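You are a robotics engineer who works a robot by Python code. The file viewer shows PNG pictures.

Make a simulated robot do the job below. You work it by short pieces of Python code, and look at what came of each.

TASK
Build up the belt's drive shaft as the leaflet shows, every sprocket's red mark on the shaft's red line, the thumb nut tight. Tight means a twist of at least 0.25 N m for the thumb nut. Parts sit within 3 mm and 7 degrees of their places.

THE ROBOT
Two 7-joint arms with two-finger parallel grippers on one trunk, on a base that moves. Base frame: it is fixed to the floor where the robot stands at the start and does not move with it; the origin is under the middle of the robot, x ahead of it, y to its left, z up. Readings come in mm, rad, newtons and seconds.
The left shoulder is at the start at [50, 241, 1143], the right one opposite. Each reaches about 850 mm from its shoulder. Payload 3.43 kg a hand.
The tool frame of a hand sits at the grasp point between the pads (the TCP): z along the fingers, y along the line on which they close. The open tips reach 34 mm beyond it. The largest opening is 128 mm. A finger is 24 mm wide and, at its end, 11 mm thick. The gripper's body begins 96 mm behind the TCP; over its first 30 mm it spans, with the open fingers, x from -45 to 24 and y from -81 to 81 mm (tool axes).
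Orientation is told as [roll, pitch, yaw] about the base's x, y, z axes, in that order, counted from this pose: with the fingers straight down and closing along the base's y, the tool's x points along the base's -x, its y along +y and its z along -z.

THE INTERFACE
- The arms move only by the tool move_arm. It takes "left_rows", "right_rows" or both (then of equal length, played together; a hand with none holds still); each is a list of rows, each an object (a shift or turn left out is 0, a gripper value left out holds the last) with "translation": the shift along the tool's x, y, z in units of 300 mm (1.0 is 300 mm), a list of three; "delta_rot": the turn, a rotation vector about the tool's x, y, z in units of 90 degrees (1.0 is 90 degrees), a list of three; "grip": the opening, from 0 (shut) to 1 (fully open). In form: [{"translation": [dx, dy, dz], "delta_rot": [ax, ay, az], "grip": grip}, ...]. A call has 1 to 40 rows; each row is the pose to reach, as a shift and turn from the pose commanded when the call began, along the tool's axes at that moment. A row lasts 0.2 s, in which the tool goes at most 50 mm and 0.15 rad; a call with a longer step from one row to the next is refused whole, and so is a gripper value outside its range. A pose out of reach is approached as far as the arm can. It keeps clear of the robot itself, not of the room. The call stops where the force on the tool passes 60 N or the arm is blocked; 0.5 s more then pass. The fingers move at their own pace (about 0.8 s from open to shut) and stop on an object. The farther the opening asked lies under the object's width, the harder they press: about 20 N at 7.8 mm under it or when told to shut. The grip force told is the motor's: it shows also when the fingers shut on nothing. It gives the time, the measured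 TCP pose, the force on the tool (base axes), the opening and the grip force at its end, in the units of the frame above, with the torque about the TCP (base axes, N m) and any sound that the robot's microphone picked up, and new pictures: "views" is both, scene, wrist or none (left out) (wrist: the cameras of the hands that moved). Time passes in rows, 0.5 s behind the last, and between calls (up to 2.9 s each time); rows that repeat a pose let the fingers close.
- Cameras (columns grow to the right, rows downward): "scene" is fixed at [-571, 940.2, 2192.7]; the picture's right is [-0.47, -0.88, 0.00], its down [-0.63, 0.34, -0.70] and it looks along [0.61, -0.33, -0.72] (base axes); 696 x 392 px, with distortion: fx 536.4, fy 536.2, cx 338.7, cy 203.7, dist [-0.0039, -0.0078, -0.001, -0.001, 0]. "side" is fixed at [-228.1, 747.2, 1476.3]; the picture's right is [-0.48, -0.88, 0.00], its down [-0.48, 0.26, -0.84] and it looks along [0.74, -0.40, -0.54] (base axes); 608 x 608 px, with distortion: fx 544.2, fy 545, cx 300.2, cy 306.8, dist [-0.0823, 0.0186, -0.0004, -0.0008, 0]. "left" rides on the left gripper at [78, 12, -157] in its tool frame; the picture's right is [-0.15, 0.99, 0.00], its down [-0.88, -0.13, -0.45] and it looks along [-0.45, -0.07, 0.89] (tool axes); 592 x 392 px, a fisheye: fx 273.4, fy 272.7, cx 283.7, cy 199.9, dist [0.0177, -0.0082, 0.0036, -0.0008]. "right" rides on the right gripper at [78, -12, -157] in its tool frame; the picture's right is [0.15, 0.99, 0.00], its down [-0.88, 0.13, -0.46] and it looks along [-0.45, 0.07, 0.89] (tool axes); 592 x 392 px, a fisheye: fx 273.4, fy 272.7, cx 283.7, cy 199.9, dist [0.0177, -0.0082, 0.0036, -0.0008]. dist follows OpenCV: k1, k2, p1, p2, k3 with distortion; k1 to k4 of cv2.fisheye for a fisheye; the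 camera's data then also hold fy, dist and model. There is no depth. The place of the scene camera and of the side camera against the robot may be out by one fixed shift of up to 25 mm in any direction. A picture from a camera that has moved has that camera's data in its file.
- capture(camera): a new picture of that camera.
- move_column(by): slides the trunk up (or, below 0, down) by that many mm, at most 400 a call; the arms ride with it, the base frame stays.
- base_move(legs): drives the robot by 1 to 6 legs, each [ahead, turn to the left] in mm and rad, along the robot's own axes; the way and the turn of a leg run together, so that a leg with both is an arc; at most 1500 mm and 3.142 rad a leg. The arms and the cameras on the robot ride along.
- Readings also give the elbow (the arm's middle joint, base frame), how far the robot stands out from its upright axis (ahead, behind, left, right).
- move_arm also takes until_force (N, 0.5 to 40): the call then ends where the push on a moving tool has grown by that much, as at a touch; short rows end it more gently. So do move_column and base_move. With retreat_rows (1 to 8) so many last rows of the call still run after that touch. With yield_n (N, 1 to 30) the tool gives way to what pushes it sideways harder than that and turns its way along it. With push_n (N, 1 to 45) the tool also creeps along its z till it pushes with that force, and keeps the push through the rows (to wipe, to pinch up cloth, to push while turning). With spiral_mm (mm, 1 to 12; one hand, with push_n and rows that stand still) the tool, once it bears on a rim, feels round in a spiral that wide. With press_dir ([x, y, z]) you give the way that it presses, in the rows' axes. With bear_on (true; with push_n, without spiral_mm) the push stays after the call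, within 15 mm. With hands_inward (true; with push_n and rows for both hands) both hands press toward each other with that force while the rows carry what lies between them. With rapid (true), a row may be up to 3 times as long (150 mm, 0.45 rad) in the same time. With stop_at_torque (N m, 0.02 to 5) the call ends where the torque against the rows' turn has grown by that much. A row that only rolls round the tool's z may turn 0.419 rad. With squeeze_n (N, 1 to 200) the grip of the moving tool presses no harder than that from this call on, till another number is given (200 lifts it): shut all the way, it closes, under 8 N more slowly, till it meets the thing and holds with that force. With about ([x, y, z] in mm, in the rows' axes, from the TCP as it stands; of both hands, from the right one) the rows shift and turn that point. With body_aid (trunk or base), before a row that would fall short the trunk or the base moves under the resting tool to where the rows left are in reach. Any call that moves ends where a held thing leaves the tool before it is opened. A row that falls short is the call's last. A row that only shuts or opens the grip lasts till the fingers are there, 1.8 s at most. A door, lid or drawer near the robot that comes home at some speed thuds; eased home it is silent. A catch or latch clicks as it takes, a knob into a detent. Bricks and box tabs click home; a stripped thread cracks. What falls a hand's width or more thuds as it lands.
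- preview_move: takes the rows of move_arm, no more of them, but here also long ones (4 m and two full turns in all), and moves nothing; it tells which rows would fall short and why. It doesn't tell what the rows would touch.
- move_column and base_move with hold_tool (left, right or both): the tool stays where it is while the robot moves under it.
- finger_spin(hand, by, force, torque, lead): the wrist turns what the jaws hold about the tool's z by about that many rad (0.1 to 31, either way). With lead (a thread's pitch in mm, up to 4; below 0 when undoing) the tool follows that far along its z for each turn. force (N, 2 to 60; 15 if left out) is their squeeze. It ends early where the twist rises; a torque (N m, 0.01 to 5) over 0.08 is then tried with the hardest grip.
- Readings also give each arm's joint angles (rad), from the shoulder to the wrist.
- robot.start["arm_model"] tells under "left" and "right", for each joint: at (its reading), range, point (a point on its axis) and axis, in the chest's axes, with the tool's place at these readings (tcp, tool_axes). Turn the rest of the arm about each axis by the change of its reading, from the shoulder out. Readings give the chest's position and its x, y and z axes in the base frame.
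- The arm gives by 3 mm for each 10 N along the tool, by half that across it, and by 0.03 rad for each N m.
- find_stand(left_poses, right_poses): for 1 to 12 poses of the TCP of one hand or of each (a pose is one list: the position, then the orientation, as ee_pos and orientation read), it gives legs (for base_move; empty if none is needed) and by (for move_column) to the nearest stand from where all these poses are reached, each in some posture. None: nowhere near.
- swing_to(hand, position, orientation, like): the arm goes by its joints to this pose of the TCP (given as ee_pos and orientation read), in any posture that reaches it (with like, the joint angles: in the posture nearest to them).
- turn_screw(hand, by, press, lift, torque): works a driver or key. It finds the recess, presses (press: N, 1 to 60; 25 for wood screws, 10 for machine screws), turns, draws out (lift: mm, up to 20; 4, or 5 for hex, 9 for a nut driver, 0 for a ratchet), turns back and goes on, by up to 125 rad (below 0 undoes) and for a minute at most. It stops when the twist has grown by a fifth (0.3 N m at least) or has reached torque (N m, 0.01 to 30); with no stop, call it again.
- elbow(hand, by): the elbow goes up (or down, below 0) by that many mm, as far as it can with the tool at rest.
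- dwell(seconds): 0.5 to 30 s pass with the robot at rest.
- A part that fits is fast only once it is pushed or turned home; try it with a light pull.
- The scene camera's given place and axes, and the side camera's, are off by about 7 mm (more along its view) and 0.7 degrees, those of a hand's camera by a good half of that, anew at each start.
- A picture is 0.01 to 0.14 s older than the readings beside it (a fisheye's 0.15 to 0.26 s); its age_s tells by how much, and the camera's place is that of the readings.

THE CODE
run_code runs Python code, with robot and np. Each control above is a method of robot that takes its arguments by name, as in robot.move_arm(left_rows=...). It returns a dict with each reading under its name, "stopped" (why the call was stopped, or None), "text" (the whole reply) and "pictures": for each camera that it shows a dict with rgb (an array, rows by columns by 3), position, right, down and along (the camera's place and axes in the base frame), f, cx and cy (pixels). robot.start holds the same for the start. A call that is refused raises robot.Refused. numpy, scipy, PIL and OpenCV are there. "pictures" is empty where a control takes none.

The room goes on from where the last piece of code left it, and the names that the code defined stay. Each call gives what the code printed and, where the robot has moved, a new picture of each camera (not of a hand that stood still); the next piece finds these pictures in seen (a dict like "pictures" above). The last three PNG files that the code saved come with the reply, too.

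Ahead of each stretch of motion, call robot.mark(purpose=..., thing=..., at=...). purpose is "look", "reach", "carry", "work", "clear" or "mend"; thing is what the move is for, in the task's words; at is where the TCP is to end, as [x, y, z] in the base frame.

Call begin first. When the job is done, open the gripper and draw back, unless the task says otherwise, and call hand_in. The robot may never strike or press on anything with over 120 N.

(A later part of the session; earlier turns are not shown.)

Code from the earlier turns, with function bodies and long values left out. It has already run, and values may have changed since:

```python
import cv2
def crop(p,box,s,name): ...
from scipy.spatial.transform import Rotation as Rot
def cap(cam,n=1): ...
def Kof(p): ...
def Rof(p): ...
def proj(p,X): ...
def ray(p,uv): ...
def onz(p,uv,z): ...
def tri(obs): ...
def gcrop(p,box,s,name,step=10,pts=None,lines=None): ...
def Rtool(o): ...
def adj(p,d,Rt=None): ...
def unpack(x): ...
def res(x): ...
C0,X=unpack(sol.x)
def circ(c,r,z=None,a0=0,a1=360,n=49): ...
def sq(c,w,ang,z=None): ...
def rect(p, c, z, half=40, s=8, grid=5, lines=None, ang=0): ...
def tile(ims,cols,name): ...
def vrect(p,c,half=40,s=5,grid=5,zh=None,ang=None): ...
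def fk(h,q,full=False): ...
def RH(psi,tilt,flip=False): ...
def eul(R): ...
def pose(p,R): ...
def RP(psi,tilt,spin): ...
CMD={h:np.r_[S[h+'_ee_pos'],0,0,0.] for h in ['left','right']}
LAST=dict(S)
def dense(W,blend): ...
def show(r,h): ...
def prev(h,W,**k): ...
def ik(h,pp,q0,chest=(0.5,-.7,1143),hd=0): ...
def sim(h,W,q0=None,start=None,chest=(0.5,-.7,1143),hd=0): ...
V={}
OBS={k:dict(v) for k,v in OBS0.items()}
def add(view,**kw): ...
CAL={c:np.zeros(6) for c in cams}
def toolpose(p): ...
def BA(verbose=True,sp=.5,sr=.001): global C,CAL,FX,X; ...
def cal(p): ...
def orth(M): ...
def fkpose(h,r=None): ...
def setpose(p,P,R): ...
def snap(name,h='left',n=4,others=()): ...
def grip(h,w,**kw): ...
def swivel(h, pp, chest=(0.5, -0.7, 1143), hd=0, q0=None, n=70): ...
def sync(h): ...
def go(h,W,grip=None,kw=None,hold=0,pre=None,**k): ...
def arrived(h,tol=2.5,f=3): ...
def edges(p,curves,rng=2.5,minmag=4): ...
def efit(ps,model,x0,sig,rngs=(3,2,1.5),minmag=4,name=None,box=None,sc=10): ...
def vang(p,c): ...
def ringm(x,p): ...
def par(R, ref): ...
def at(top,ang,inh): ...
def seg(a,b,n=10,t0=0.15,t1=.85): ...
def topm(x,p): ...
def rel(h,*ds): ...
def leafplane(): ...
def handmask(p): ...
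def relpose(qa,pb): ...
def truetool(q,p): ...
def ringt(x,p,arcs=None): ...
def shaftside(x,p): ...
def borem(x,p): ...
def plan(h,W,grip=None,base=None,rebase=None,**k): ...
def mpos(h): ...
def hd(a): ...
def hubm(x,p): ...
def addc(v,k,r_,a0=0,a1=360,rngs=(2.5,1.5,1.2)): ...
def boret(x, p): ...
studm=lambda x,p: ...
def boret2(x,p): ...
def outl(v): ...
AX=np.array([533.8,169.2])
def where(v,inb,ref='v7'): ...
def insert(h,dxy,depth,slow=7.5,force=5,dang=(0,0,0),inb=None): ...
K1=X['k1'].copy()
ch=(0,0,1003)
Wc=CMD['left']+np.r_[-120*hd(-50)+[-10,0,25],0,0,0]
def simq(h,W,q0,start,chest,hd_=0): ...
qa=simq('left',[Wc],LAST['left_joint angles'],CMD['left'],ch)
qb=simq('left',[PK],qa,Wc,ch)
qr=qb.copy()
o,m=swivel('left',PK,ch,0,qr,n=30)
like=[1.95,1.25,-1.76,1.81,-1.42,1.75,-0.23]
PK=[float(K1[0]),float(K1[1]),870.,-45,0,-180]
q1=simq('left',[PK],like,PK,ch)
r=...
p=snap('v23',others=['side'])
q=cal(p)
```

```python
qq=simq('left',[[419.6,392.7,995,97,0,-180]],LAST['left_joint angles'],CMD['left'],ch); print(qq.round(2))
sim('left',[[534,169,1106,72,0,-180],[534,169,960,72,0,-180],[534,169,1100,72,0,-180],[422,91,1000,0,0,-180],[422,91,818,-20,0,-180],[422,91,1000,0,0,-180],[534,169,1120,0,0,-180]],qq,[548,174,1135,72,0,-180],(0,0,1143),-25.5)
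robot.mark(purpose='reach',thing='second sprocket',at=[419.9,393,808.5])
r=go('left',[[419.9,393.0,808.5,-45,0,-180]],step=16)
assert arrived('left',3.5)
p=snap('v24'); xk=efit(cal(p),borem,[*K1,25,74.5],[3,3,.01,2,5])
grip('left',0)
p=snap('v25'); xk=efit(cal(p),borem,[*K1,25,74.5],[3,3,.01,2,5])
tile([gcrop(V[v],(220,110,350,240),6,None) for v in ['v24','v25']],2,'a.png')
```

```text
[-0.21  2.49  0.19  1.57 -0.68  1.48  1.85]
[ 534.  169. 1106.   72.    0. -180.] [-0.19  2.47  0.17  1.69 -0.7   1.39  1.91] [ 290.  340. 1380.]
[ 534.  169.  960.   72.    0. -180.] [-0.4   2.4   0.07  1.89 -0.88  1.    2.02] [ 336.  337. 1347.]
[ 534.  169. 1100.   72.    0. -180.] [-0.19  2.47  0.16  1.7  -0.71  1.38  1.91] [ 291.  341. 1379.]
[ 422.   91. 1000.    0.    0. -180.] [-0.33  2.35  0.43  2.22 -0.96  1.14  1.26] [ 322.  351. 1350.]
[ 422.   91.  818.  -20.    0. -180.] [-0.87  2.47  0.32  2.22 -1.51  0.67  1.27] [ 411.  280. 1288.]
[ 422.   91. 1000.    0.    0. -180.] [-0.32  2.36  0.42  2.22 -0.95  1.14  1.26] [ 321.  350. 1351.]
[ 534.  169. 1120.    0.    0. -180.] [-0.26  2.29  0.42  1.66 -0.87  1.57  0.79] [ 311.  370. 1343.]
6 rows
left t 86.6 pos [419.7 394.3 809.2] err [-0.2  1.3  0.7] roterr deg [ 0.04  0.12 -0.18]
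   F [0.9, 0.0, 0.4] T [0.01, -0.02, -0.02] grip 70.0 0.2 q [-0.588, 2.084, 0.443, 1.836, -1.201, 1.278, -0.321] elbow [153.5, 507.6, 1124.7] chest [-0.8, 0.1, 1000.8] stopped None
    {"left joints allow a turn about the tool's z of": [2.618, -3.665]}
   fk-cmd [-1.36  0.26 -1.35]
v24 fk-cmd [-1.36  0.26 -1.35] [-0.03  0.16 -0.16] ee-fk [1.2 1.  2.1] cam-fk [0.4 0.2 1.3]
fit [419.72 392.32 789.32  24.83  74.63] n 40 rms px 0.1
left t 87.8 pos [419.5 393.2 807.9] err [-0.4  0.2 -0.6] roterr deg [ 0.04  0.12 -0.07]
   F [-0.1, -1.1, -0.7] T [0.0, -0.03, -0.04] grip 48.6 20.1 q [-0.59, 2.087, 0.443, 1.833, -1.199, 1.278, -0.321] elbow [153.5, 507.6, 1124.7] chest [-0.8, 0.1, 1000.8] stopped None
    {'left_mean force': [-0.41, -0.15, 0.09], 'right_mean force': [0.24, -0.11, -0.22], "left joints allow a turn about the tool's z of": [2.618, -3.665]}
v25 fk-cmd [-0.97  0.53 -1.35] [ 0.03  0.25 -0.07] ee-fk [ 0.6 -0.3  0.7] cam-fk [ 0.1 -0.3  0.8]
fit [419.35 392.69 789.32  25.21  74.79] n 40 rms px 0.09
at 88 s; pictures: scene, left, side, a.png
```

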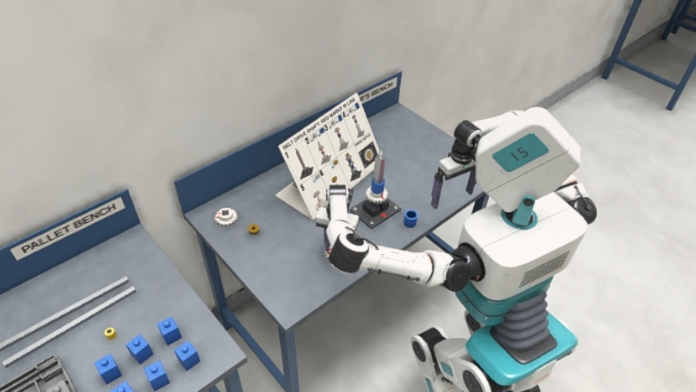

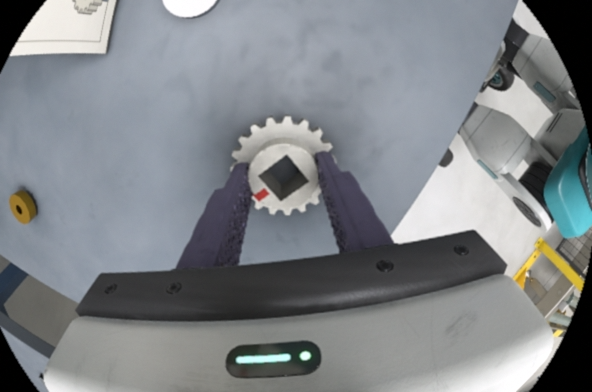

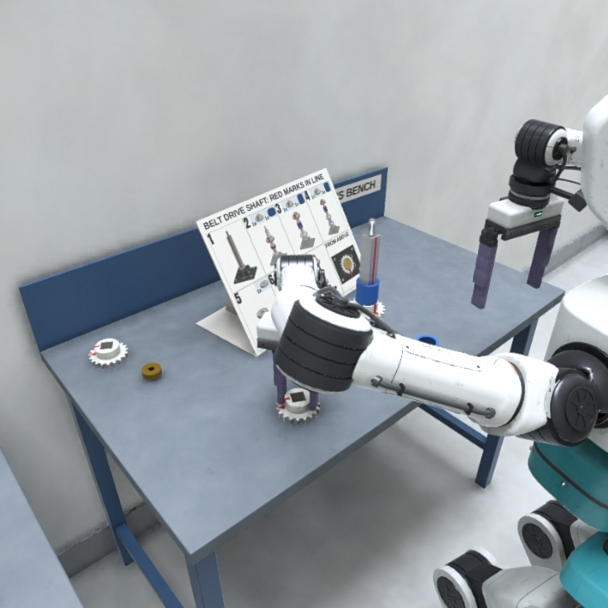

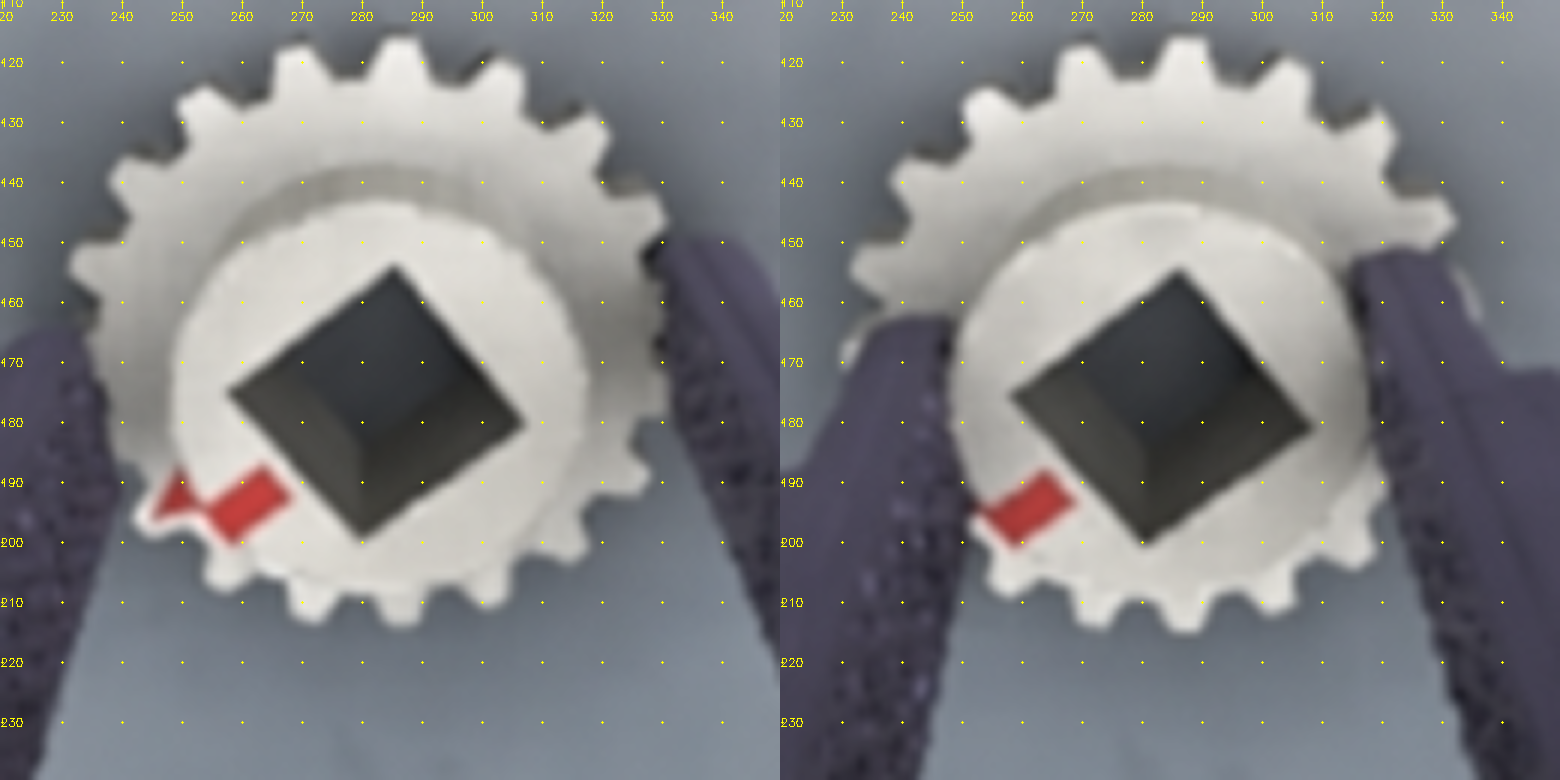

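```python
robot.mark(purpose='carry',thing='second sprocket',at=[534,169,960])
r=robot.move_column(by=130); LAST.update(r); CMD['left'][2]+=130; CMD['right'][2]+=130; show(r,'left')
r=go('left',[[408.5,382,1130,97.6,0,-180]])
assert arrived('left',5) and r['left_grip_width']>45
r=robot.base_move(legs=[[0,-0.447]]); LAST.update(r); print(r['robot x, y, heading'],r['chest axes'],r['stopped'])
P,R=fkpose('left'); R2=Rtool(r['left_orientation'])
def psi_of(R): return np.degrees(np.arctan2(R[1,0],R[0,0]))
CMD['left']=np.r_[mpos('left'),(psi_of(R)+psi_of(R2))/2,0,-180]; show(r,'left'); print(CMD['left'])
p=snap('v26',others=['side','scene'])
tile([gcrop(V[v],(220,60,350,240),6,None) for v in ['v25','v26']],2,'a.png')
```

```text
left t 90.0 pos [420.  394.2 938. ] err [ 0.1  1.2 -0.5] roterr deg [-0.04  0.12 -0.07]
   F [-0.2, 0.0, -0.5] T [0.05, -0.01, 0.0] grip 48.6 20.0 q [-0.597, 2.08, 0.454, 1.834, -1.206, 1.283, -0.319] elbow [156.8, 509.4, 1253.1] chest [1.2, -0.3, 1131.9] stopped None
21 rows
left t 94.6 pos [ 408.7  382.1 1128.7] err [ 0.2  0.1 -1.3] roterr deg [-0.11 -0.07  0.01]
   F [-0.7, 0.6, -1.4] T [0.0, -0.04, -0.02] grip 48.6 19.9 q [-0.229, 2.346, 0.391, 1.613, -0.819, 1.599, 2.004] elbow [118.6, 456.2, 1343.1] chest [1.0, -0.3, 1131.5] stopped None
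    {"left joints allow a turn about the tool's z of": [5.236, -1.047]}
   fk-cmd [ 1.02  0.24 -0.54]
[2.7, 0.4, -0.446] [[0.9018, -0.4322, 0.0], [0.4322, 0.9018, -0.0003], [0.0001, 0.0003, 1.0]] None
left t 96.4 pos [ 534.6  168.7 1130.2] err [-0.4  0.4  0.7] roterr deg [ 0.04 -0.07 -0.05]
   F [0.0, -0.2, -0.9] T [-0.03, 0.01, 0.01] grip 48.6 20.3 q [-0.229, 2.346, 0.389, 1.613, -0.819, 1.597, 2.002] elbow [302.1, 360.8, 1343.0] chest [1.2, -0.1, 1131.5] stopped None
[ 534.95538058  168.30798447 1129.52125861   71.87512575    0.         -180.        ]
v26 fk-cmd [ 0.36  0.21 -0.68] [0.05 0.03 0.05] ee-fk [-0.7  0.2  1.4] cam-fk [-0.3  0.3 -0.7]
at 96 s; pictures: scene, right, left, side, a.png
```

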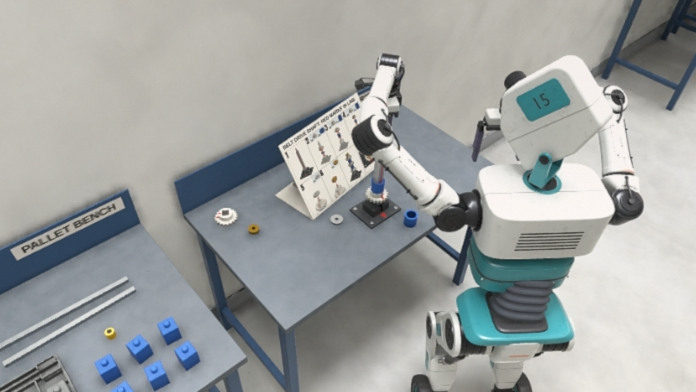

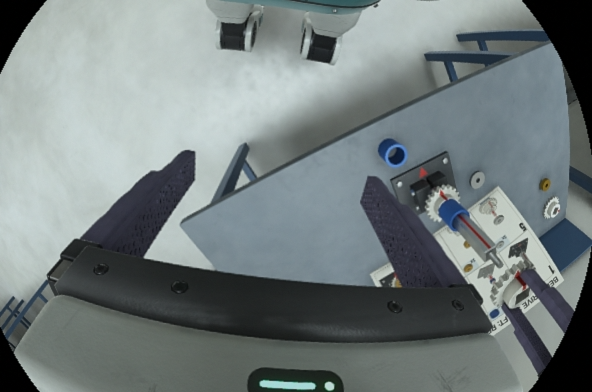

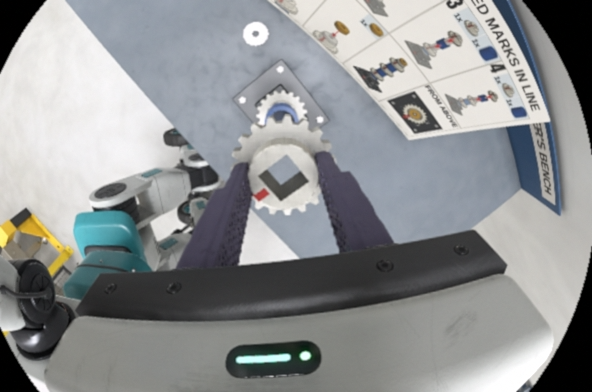

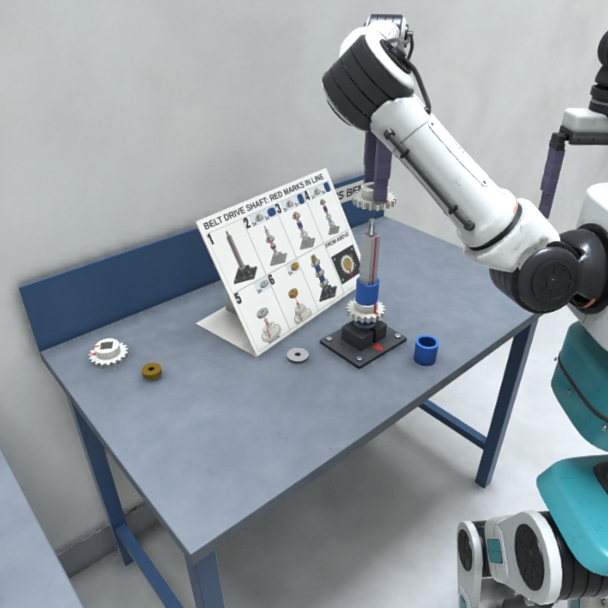

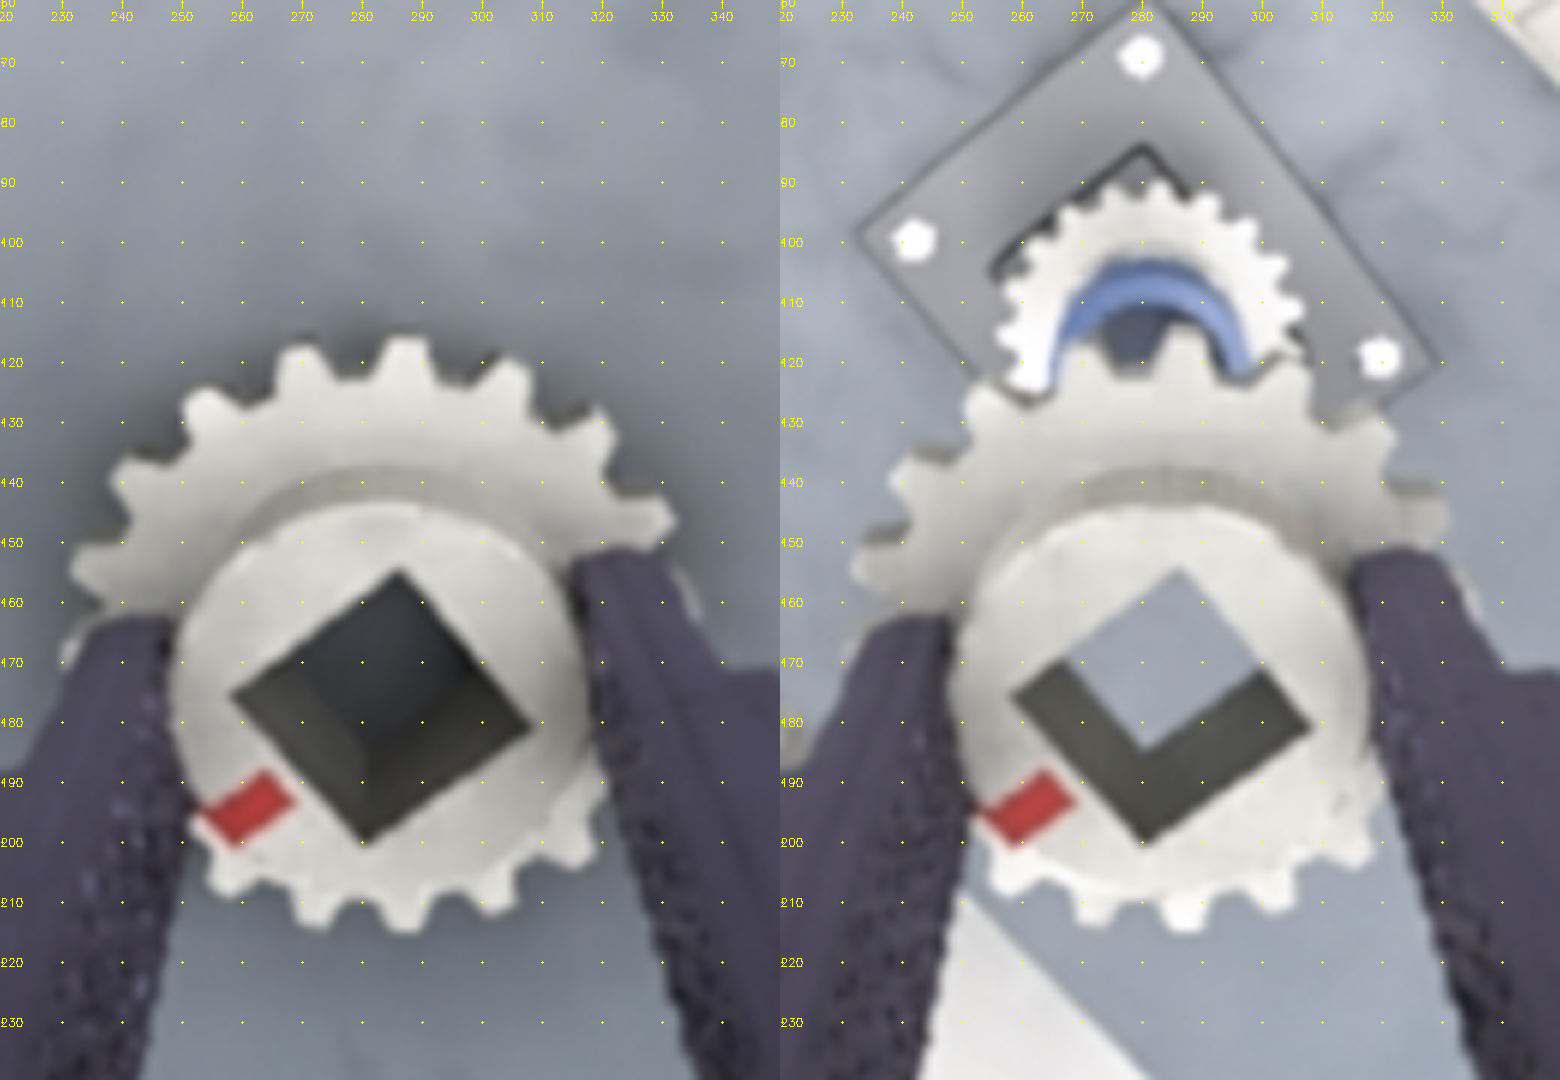

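```python
add('v26',b3=(280,69),b1=(242,99.6),b4=(319.8,119.2),pc1=(231.8,98.6))
addc('v26','wash',6.2); addc('v23','wash',6.2); addc('v23','nut',5.6); addc('v24','nut',5.6)
for v in ['v23','v24']:
    q=cal(V[v]); x=efit(q,borem,[*K1,25,74.5],[3,3,.01,2,5]); add(v,k1=tuple(proj(q,x[:3])[0]))
BA(False,sp=.6,sr=.002); print(CAL['left'],X['k1'],np.mean([X[k] for k in ['b1','b2','b3','b4']],0))
for v in ['v23','v24','v26']: print(v,(C[v]['position']-cal(V[v])['position']).round(2),np.degrees(Rot.from_matrix(Rof(C[v]).T@Rof(cal(V[v]))).as_rotvec()).round(2))
def borev(x,p):
    Rr=Rot.from_rotvec(np.radians([x[6],x[7],0])).as_matrix(); s=sq([0,0,0],x[3],x[4]); b=s-[0,0,x[5]]
    return [c@Rr.T+x[:3] for c in [seg(s[i],s[i+1],12) for i in range(4)]+[seg(b[1],b[2],10,.45,.88),seg(b[2],b[3],10,.12,.65)]]
q=cal(V['v26']); t,R=toolpose(V['v26'])
xc=efit(q,borev,[*(t-[0,0,17.5]),25.3,11.8,30,0,0],[3,3,.01,2,5,.01,5,5],rngs=(2,1.3,1),name='b.png')
Rr=Rot.from_rotvec(np.radians([xc[6],xc[7],0])).as_matrix(); inb=R.T@(xc[:3]+Rr@[0,0,-30]-t); print(inb)
AN=list(CMD['left'][3:])
r=go('left',[at([*AX,1020],AN,inb)],step=14,hold=1)
p=snap('v27',others=['side']); q=cal(p); t,R=toolpose(p); b=t+R@inb; print(b)
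xs=efit(q,studm,[*b[:2],1046,5],[3,3,.01,1],rngs=(3,1.3,1))
CMD['right']=np.r_[mpos('right'),-25.7,0,0]; pr=snap('r3','right')
tile([gcrop(p,(245,135,325,215),10,None,0,lines=[proj(q,sq(b,21.6,11.8,1015.3)),proj(q,circ(b,5,1046))]),gcrop(V['v27_side'],(345,200,400,255),14,None,0),gcrop(pr,(455,215,535,295),10,None,0)],2,'a.png')
```

```text
fit [556.89 321.89 767.54   5.5 ] n 30 rms px 0.12
fit [556.13 319.38 767.54   6.09] n 29 rms px 0.16
fit [646.38 603.94 776.14   5.55] n 30 rms px 0.06
fit [642.38 598.99 776.14   5.42] n 30 rms px 0.07
fit [419.57 393.07 789.32  25.1   74.8 ] n 40 rms px 0.09
fit [419.72 392.32 789.32  24.83  74.63] n 40 rms px 0.1
[-1.28601964  5.39918214  1.42437663 -0.00239917 -0.00685372 -0.00067726] [419.74977049 392.90016327 788.89049417] [534.10824339 169.29864438 772.88892366]
v23 [ 0.28  0.   -0.27] [-0.1   0.01  0.01]
v24 [ 0.06 -0.31  0.92] [ 0.12 -0.12 -0.05]
v26 [-0.04 -0.55  0.07] [-0.22  0.03 -0.02]
fit [ 535.88  169.52 1111.34   25.25   11.78   30.     -0.66    0.65] n 68 rms px 0.12
[ 0.65752635  0.04879447 47.49657406]
8 rows
left t 98.2 pos [ 533.9  167.1 1066.5] err [ 0.4 -1.5 -1. ] roterr deg [ 0.15 -0.11 -0.05]
   F [-0.1, -0.3, -0.8] T [0.0, 0.0, -0.02] grip 48.6 20.5 q [-0.258, 2.29, 0.323, 1.754, -0.89, 1.445, 2.054] elbow [312.8, 373.1, 1328.8] chest [1.2, -0.4, 1131.5] stopped None
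    {"left joints allow a turn about the tool's z of": [5.236, -1.047]}
   fk-cmd [ 0.03 -1.37 -0.47]
v27 fk-cmd [ 0.03 -1.37 -0.47] [ 0.06  0.07 -0.03] ee-fk [ 0.3 -0.1 -0.5] cam-fk [-1.  -0.2 -0.5]
[ 533.77872089  167.87763375 1019.53533266]
fit [ 534.89  169.39 1046.      5.24] n 28 rms px 0.22
r3 fk-cmd [0.46 0.61 0.06] [0.09 0.04 0.05] ee-fk [-0.9 -0.6 -0.1] cam-fk [-0.5  2.1 -2.6]
at 98 s; pictures: scene, left, side, b.png, a.png
```

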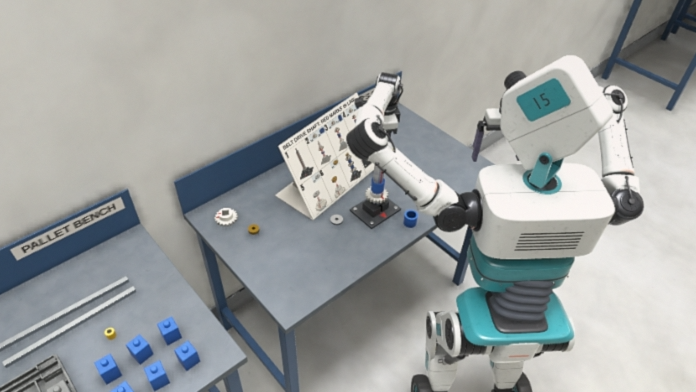

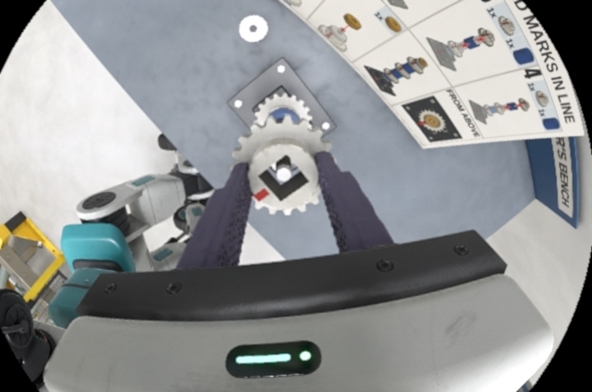

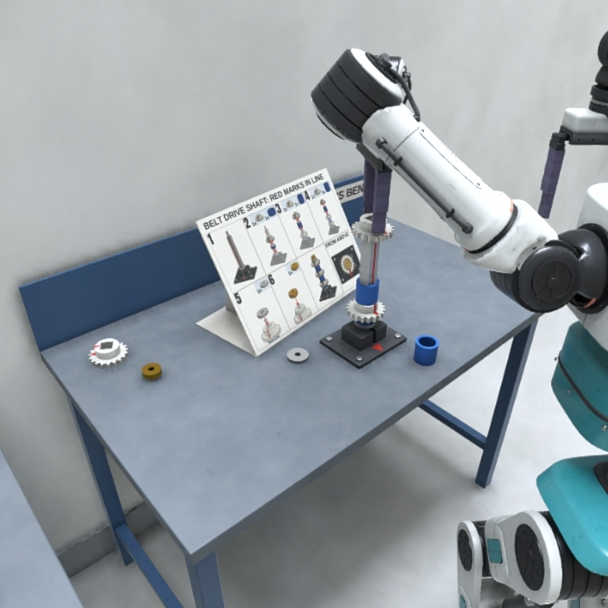

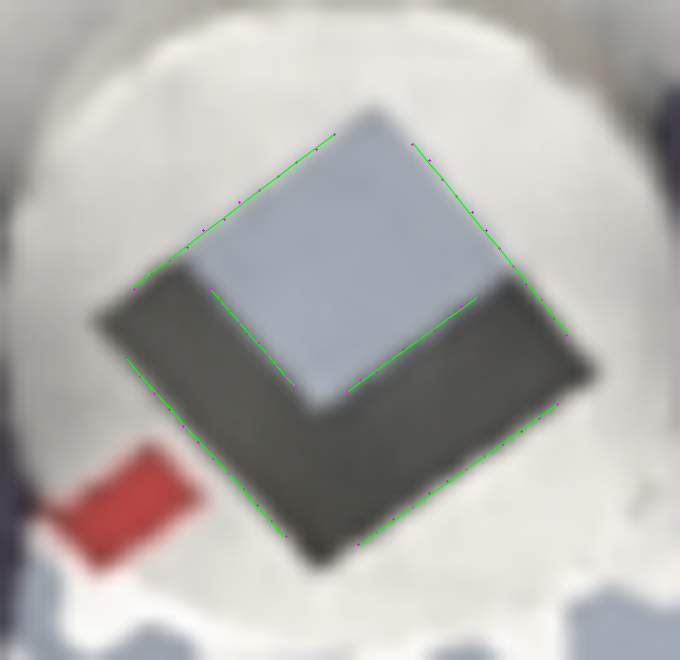

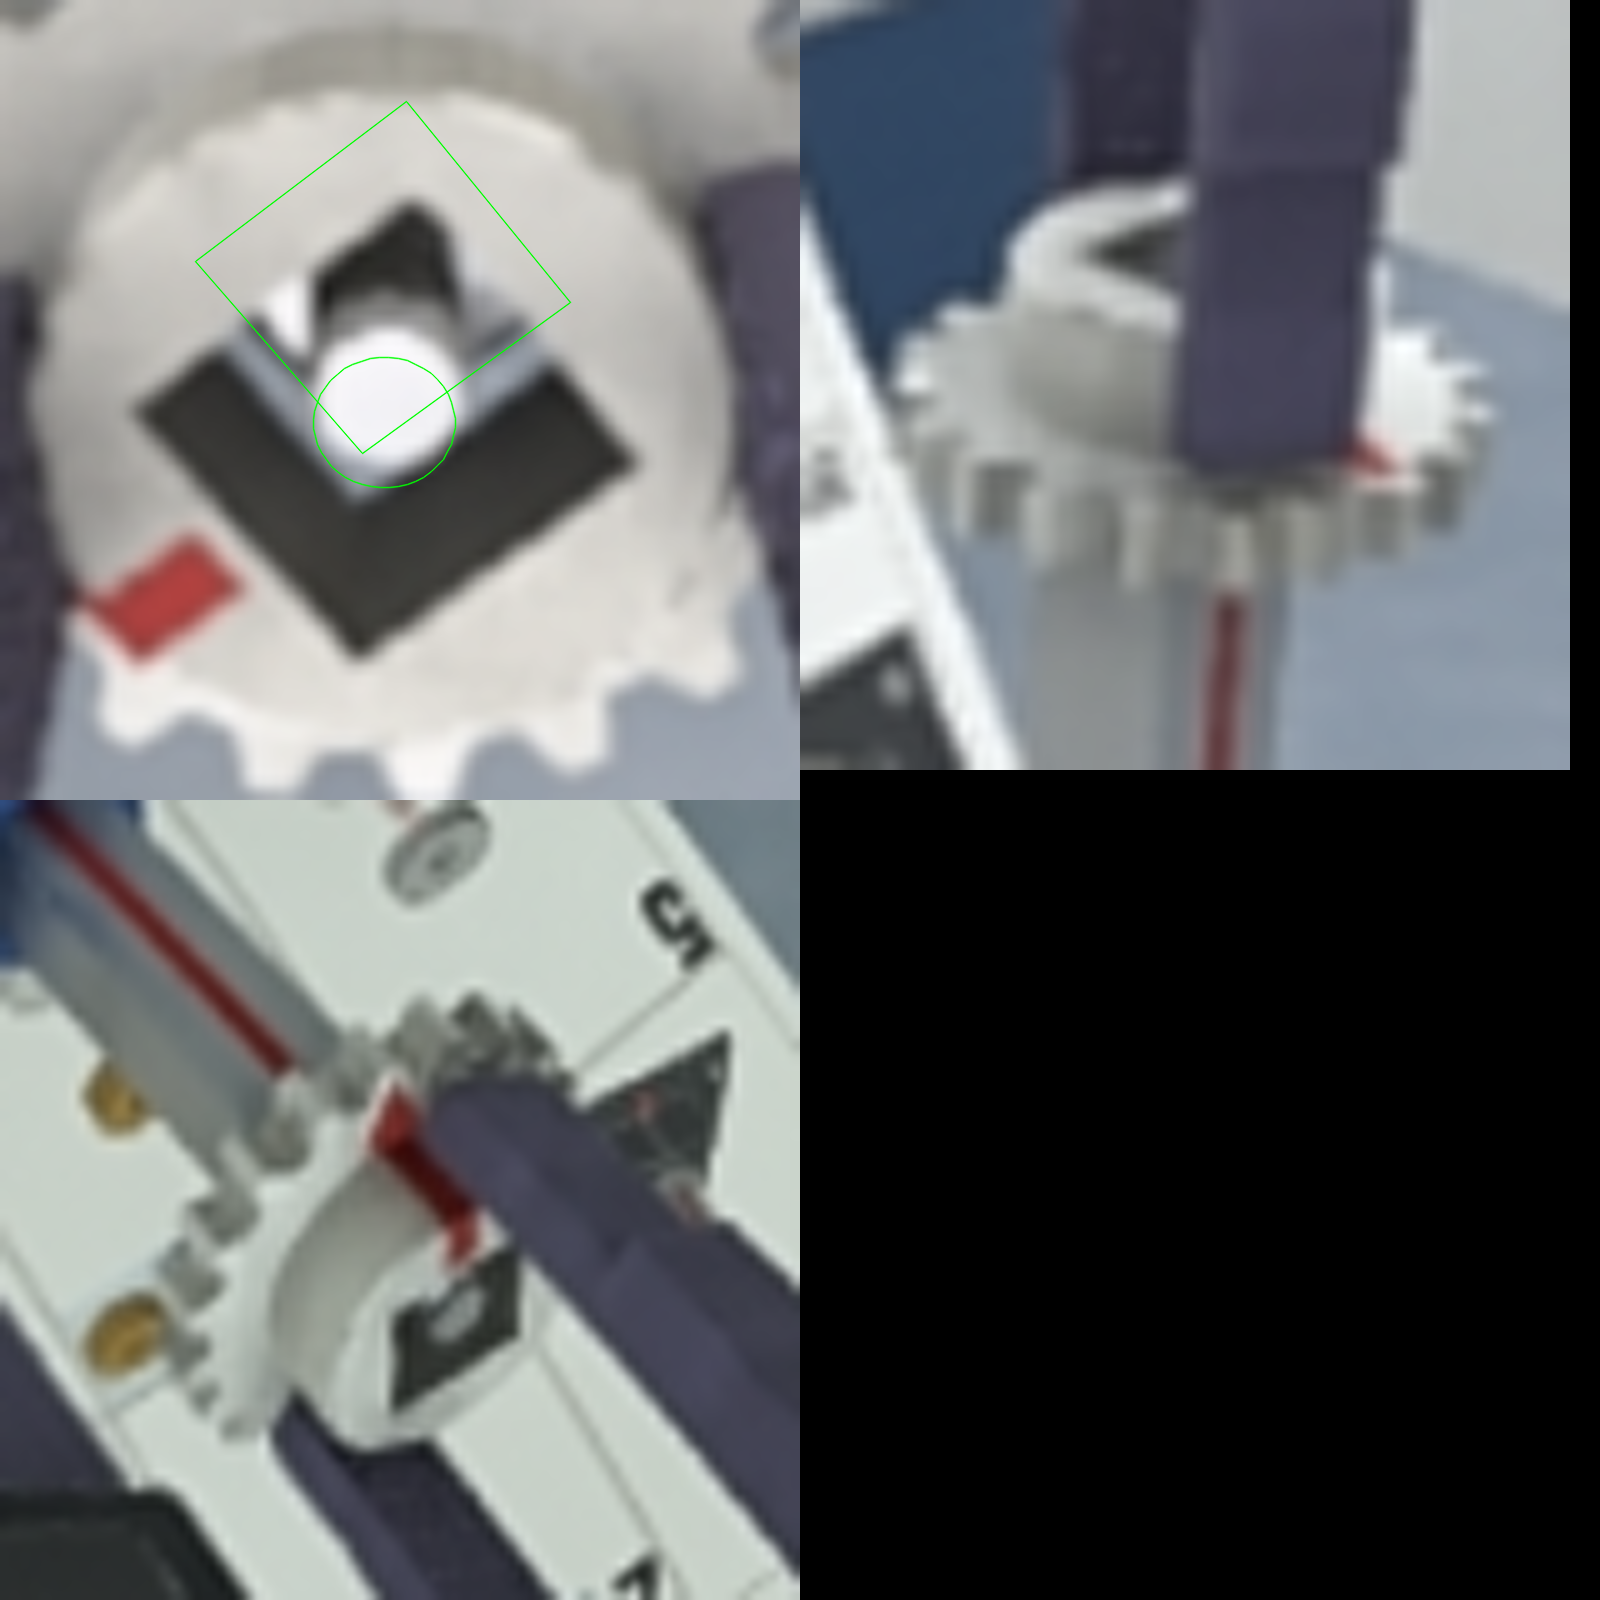

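```python
def addb(v,ks):
    for k in ks:
        q=cal(V[v]); u,w=proj(q,X[k])[0]; g=cv2.cvtColor(V[v]['rgb'],cv2.COLOR_RGB2GRAY).astype(float)
        for it in range(3):
            yy,xx=np.mgrid[:392,:592]; d=np.hypot(xx-u,yy-w); m=d<6.5; lo=np.median(g[(d>5.5)&(d<7)]); hi=g[m].max(); wt=np.clip((g-lo)/(hi-lo)-.3,0,.4)*m
            u,w=(wt*xx).sum()/wt.sum(),(wt*yy).sum()/wt.sum()
        print(k,round(u,2),round(w,2),proj(q,X[k])[0].round(2)); add(v,**{k:(u,w)})
addb('v27',['b1','b3','b4']); addc('v27','wash',6)
X['stud']=np.array([534,169.3,1046.])
for v in ['v6','v7','v27']: addc(v,'stud',5.1)
BA(False,sp=.6,sr=.002); print(CAL['left'],X['stud'],np.mean([X[k] for k in ['b1','b2','b3','b4']],0))
q=C['v27']; t,R=truetool(q,V['v27'])
def borev2(x,p):
    Rr=Rot.from_rotvec(np.radians([x[6],x[7],0])).as_matrix(); s=sq([0,0,0],x[3],x[4]); b=s-[0,0,x[5]]
    return [c@Rr.T+x[:3] for c in [seg(s[0],s[1],6,.75,.93),seg(s[1],s[2],12),seg(s[2],s[3],12),seg(s[3],s[0],6,.07,.28),seg(b[1],b[2],8,.4,.7),seg(b[2],b[3],6,.58,.76)]]
xc=efit(q,borev2,[*(t-[0,0,17.5]),25.3,11.8,30,0,0],[3,3,.01,2,5,.01,5,5],rngs=(2,1.3,1),name='b.png')
Rr=Rot.from_rotvec(np.radians([xc[6],xc[7],0])).as_matrix(); print('bottom',xc[:3]+Rr@[0,0,-30])
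for z in (1045,1046,1047): print(onz(q,OBS['stud']['v27'],z),onz(C['v7'],OBS['stud']['v7'],z))
```

```text
b1 237.76 103.29 [237.99 103.82]
b3 280.78 68.47 [280.96  69.05]
b4 325.39 125.45 [325.66 125.97]
fit [556.63 319.44 767.31   5.65] n 30 rms px 0.08
fit [ 534.36  168.4  1046.      5.05] n 30 rms px 0.17
fit [ 533.51  170.18 1046.      5.2 ] n 30 rms px 0.14
fit [ 534.9   169.41 1046.      5.24] n 28 rms px 0.22
[-1.34458727  5.24271371  1.58972419 -0.0018035  -0.00703441 -0.00094184] [ 534.46948495  168.57718997 1044.27994705] [534.08185058 169.42430093 772.77876627]
fit [ 534.02  168.   1049.67   25.04   11.78   30.     -1.01    0.91] n 50 rms px 0.1
bottom [ 533.54844398  167.4705848  1019.67664335]
[[ 534.60982842  168.80603589 1045.        ]] [[ 534.17219648  168.86253704 1045.        ]]
[[ 534.78274887  169.1633871  1046.        ]] [[ 533.84350343  169.17557254 1046.        ]]
[[ 534.95566932  169.52073831 1047.        ]] [[ 533.51481039  169.48860804 1047.        ]]
at 98 s; pictures: b.png
```

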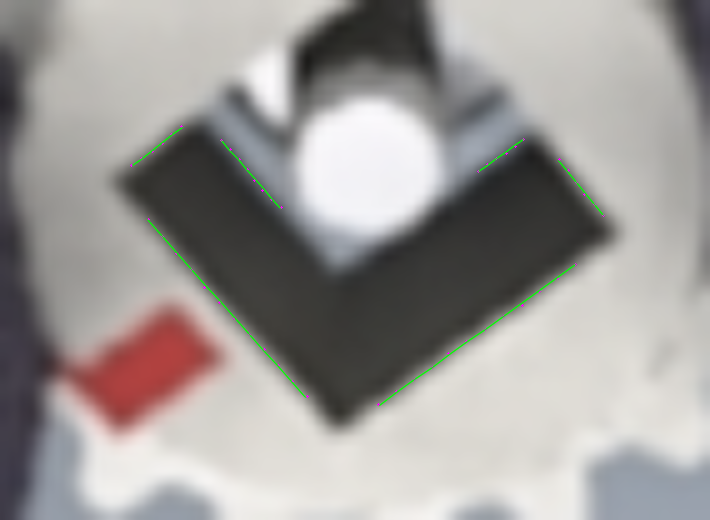

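```python
r=insert('left',[.8,1.05],112,force=6)
p=snap('v28',others=['side']); t,R=toolpose(p); print(t+R@inb)
tile([gcrop(p,(220,100,350,270),5,None,0),gcrop(V['v28_side'],(335,200,405,345),6,None,0)],2,'a.png')
```

```text
29 rows; went 105.7
left t 104.5 pos [533.3 169.3 960.2] err [-1.  -0.3 -1.6] roterr deg [ 0.04 -0.07 -0.05]
   F [-0.4, 1.0, 0.7] T [-0.02, 0.01, -0.01] grip 48.6 19.4 q [-0.41, 2.222, 0.243, 1.887, -1.049, 1.189, 2.131] elbow [339.5, 375.3, 1300.2] chest [1.1, -0.4, 1132.1] stopped stopped in row 29 (left hand): the force on the tool changed by as much as was asked; the commanded pose now lies on the row's line, as far along as the tool got
    {"left joints allow a turn about the tool's z of": [5.236, -1.047], 'stopped in row 29 (left hand)': "the force on the tool changed by as much as was asked; the commanded pose now lies on the row's line, as far along as the tool got"}
v28 fk-cmd [ 0.11 -0.81 -0.47] [ 0.06  0.03 -0.01] ee-fk [-1.2  0.5 -1.1] cam-fk [-1.3  0.3 -1.3]
[534.68772969 169.49700091 913.79896856]
at 104 s; pictures: scene, left, side, a.png
```

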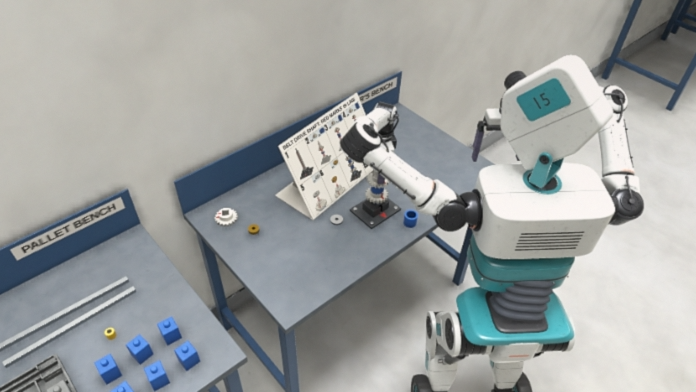

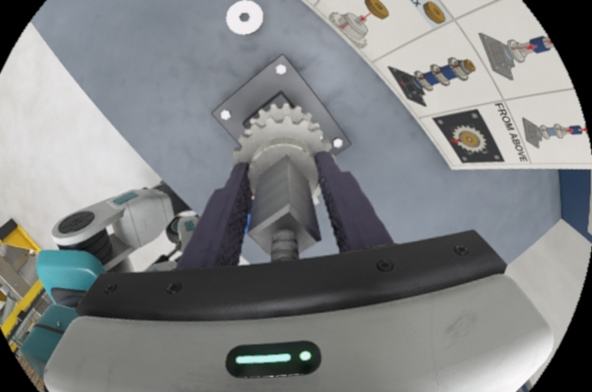

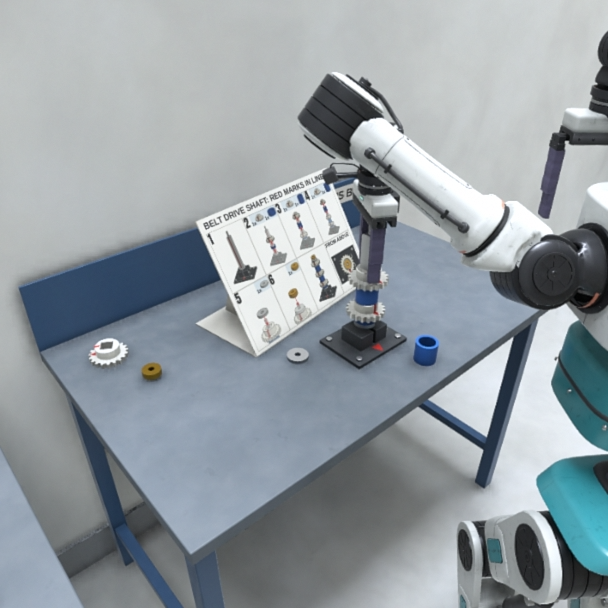

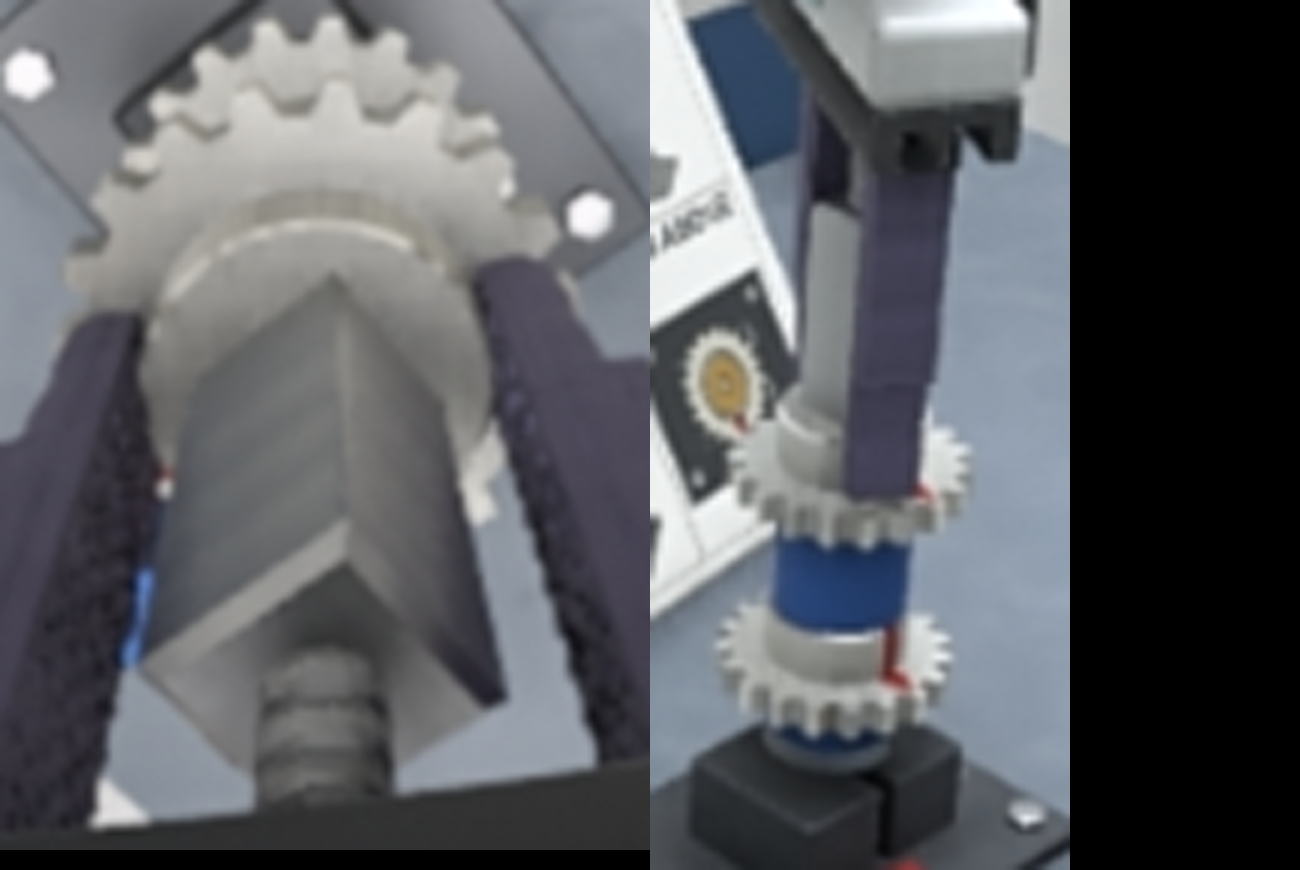

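```python
SA=X['spA'].copy(); AN=list(CMD['left'][3:])
robot.mark(purpose='clear',thing='second sprocket',at=[513,103,995])
grip('left',72)
robot.mark(purpose='reach',thing='second long spacer',at=[float(SA[0]),float(SA[1]),813])
r=go('left',[CMD['left']+np.r_[-70*hd(AN[0])+[0,0,35],0,0,0],[SA[0],SA[1],985,*AN],[SA[0],SA[1],858,*AN]],blend=[25,45],step=32,hold=1)
p=snap('v29',others=['side']); q=cal(p)
x=efit(q,ringm,[*SA,18,23.5,44],[3,3,.01,1,1,3],name='b.png')
gcrop(V['v29_side'],(335,200,475,385),6,'a.png',0)
```

```text
left t 105.2 pos [533.3 169.3 960.2] err [-1.  -0.3 -1.6] roterr deg [ 0.04 -0.07 -0.05]
   F [0.9, 0.3, -0.3] T [0.0, 0.01, 0.0] grip 71.7 0.1 q [-0.408, 2.222, 0.243, 1.888, -1.049, 1.189, 2.131] elbow [339.5, 375.3, 1300.2] chest [1.1, -0.4, 1132.1] stopped None
    {'left_mean force': [0.05, 0.2, 0.11], 'right_mean force': [0.11, -0.04, 0.05], "left joints allow a turn about the tool's z of": [5.236, -1.047]}
12 rows
left t 107.8 pos [422.7  91.1 857.1] err [ 0.2  0.  -0.9] roterr deg [ 0.15 -0.11 -0.05]
   F [-0.2, 0.0, 0.4] T [0.01, -0.01, -0.01] grip 71.7 0.1 q [-0.719, 2.375, 0.372, 2.267, -1.375, 0.833, 2.763] elbow [386.3, 312.9, 1291.6] chest [1.4, 0.3, 1132.6] stopped None
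    {"left joints allow a turn about the tool's z of": [5.76, -0.349]}
   fk-cmd [ 0.78  0.17 -0.95]
v29 fk-cmd [ 0.78  0.17 -0.95] [0.01 0.   0.01] ee-fk [-0.6 -0.2  0.1] cam-fk [-2.4  0.6 -1.2]
fit [424.82  92.5  803.64  17.83  23.54  43.75] n 79 rms px 0.15
at 108 s; pictures: scene, left, side, b.png, a.png
```

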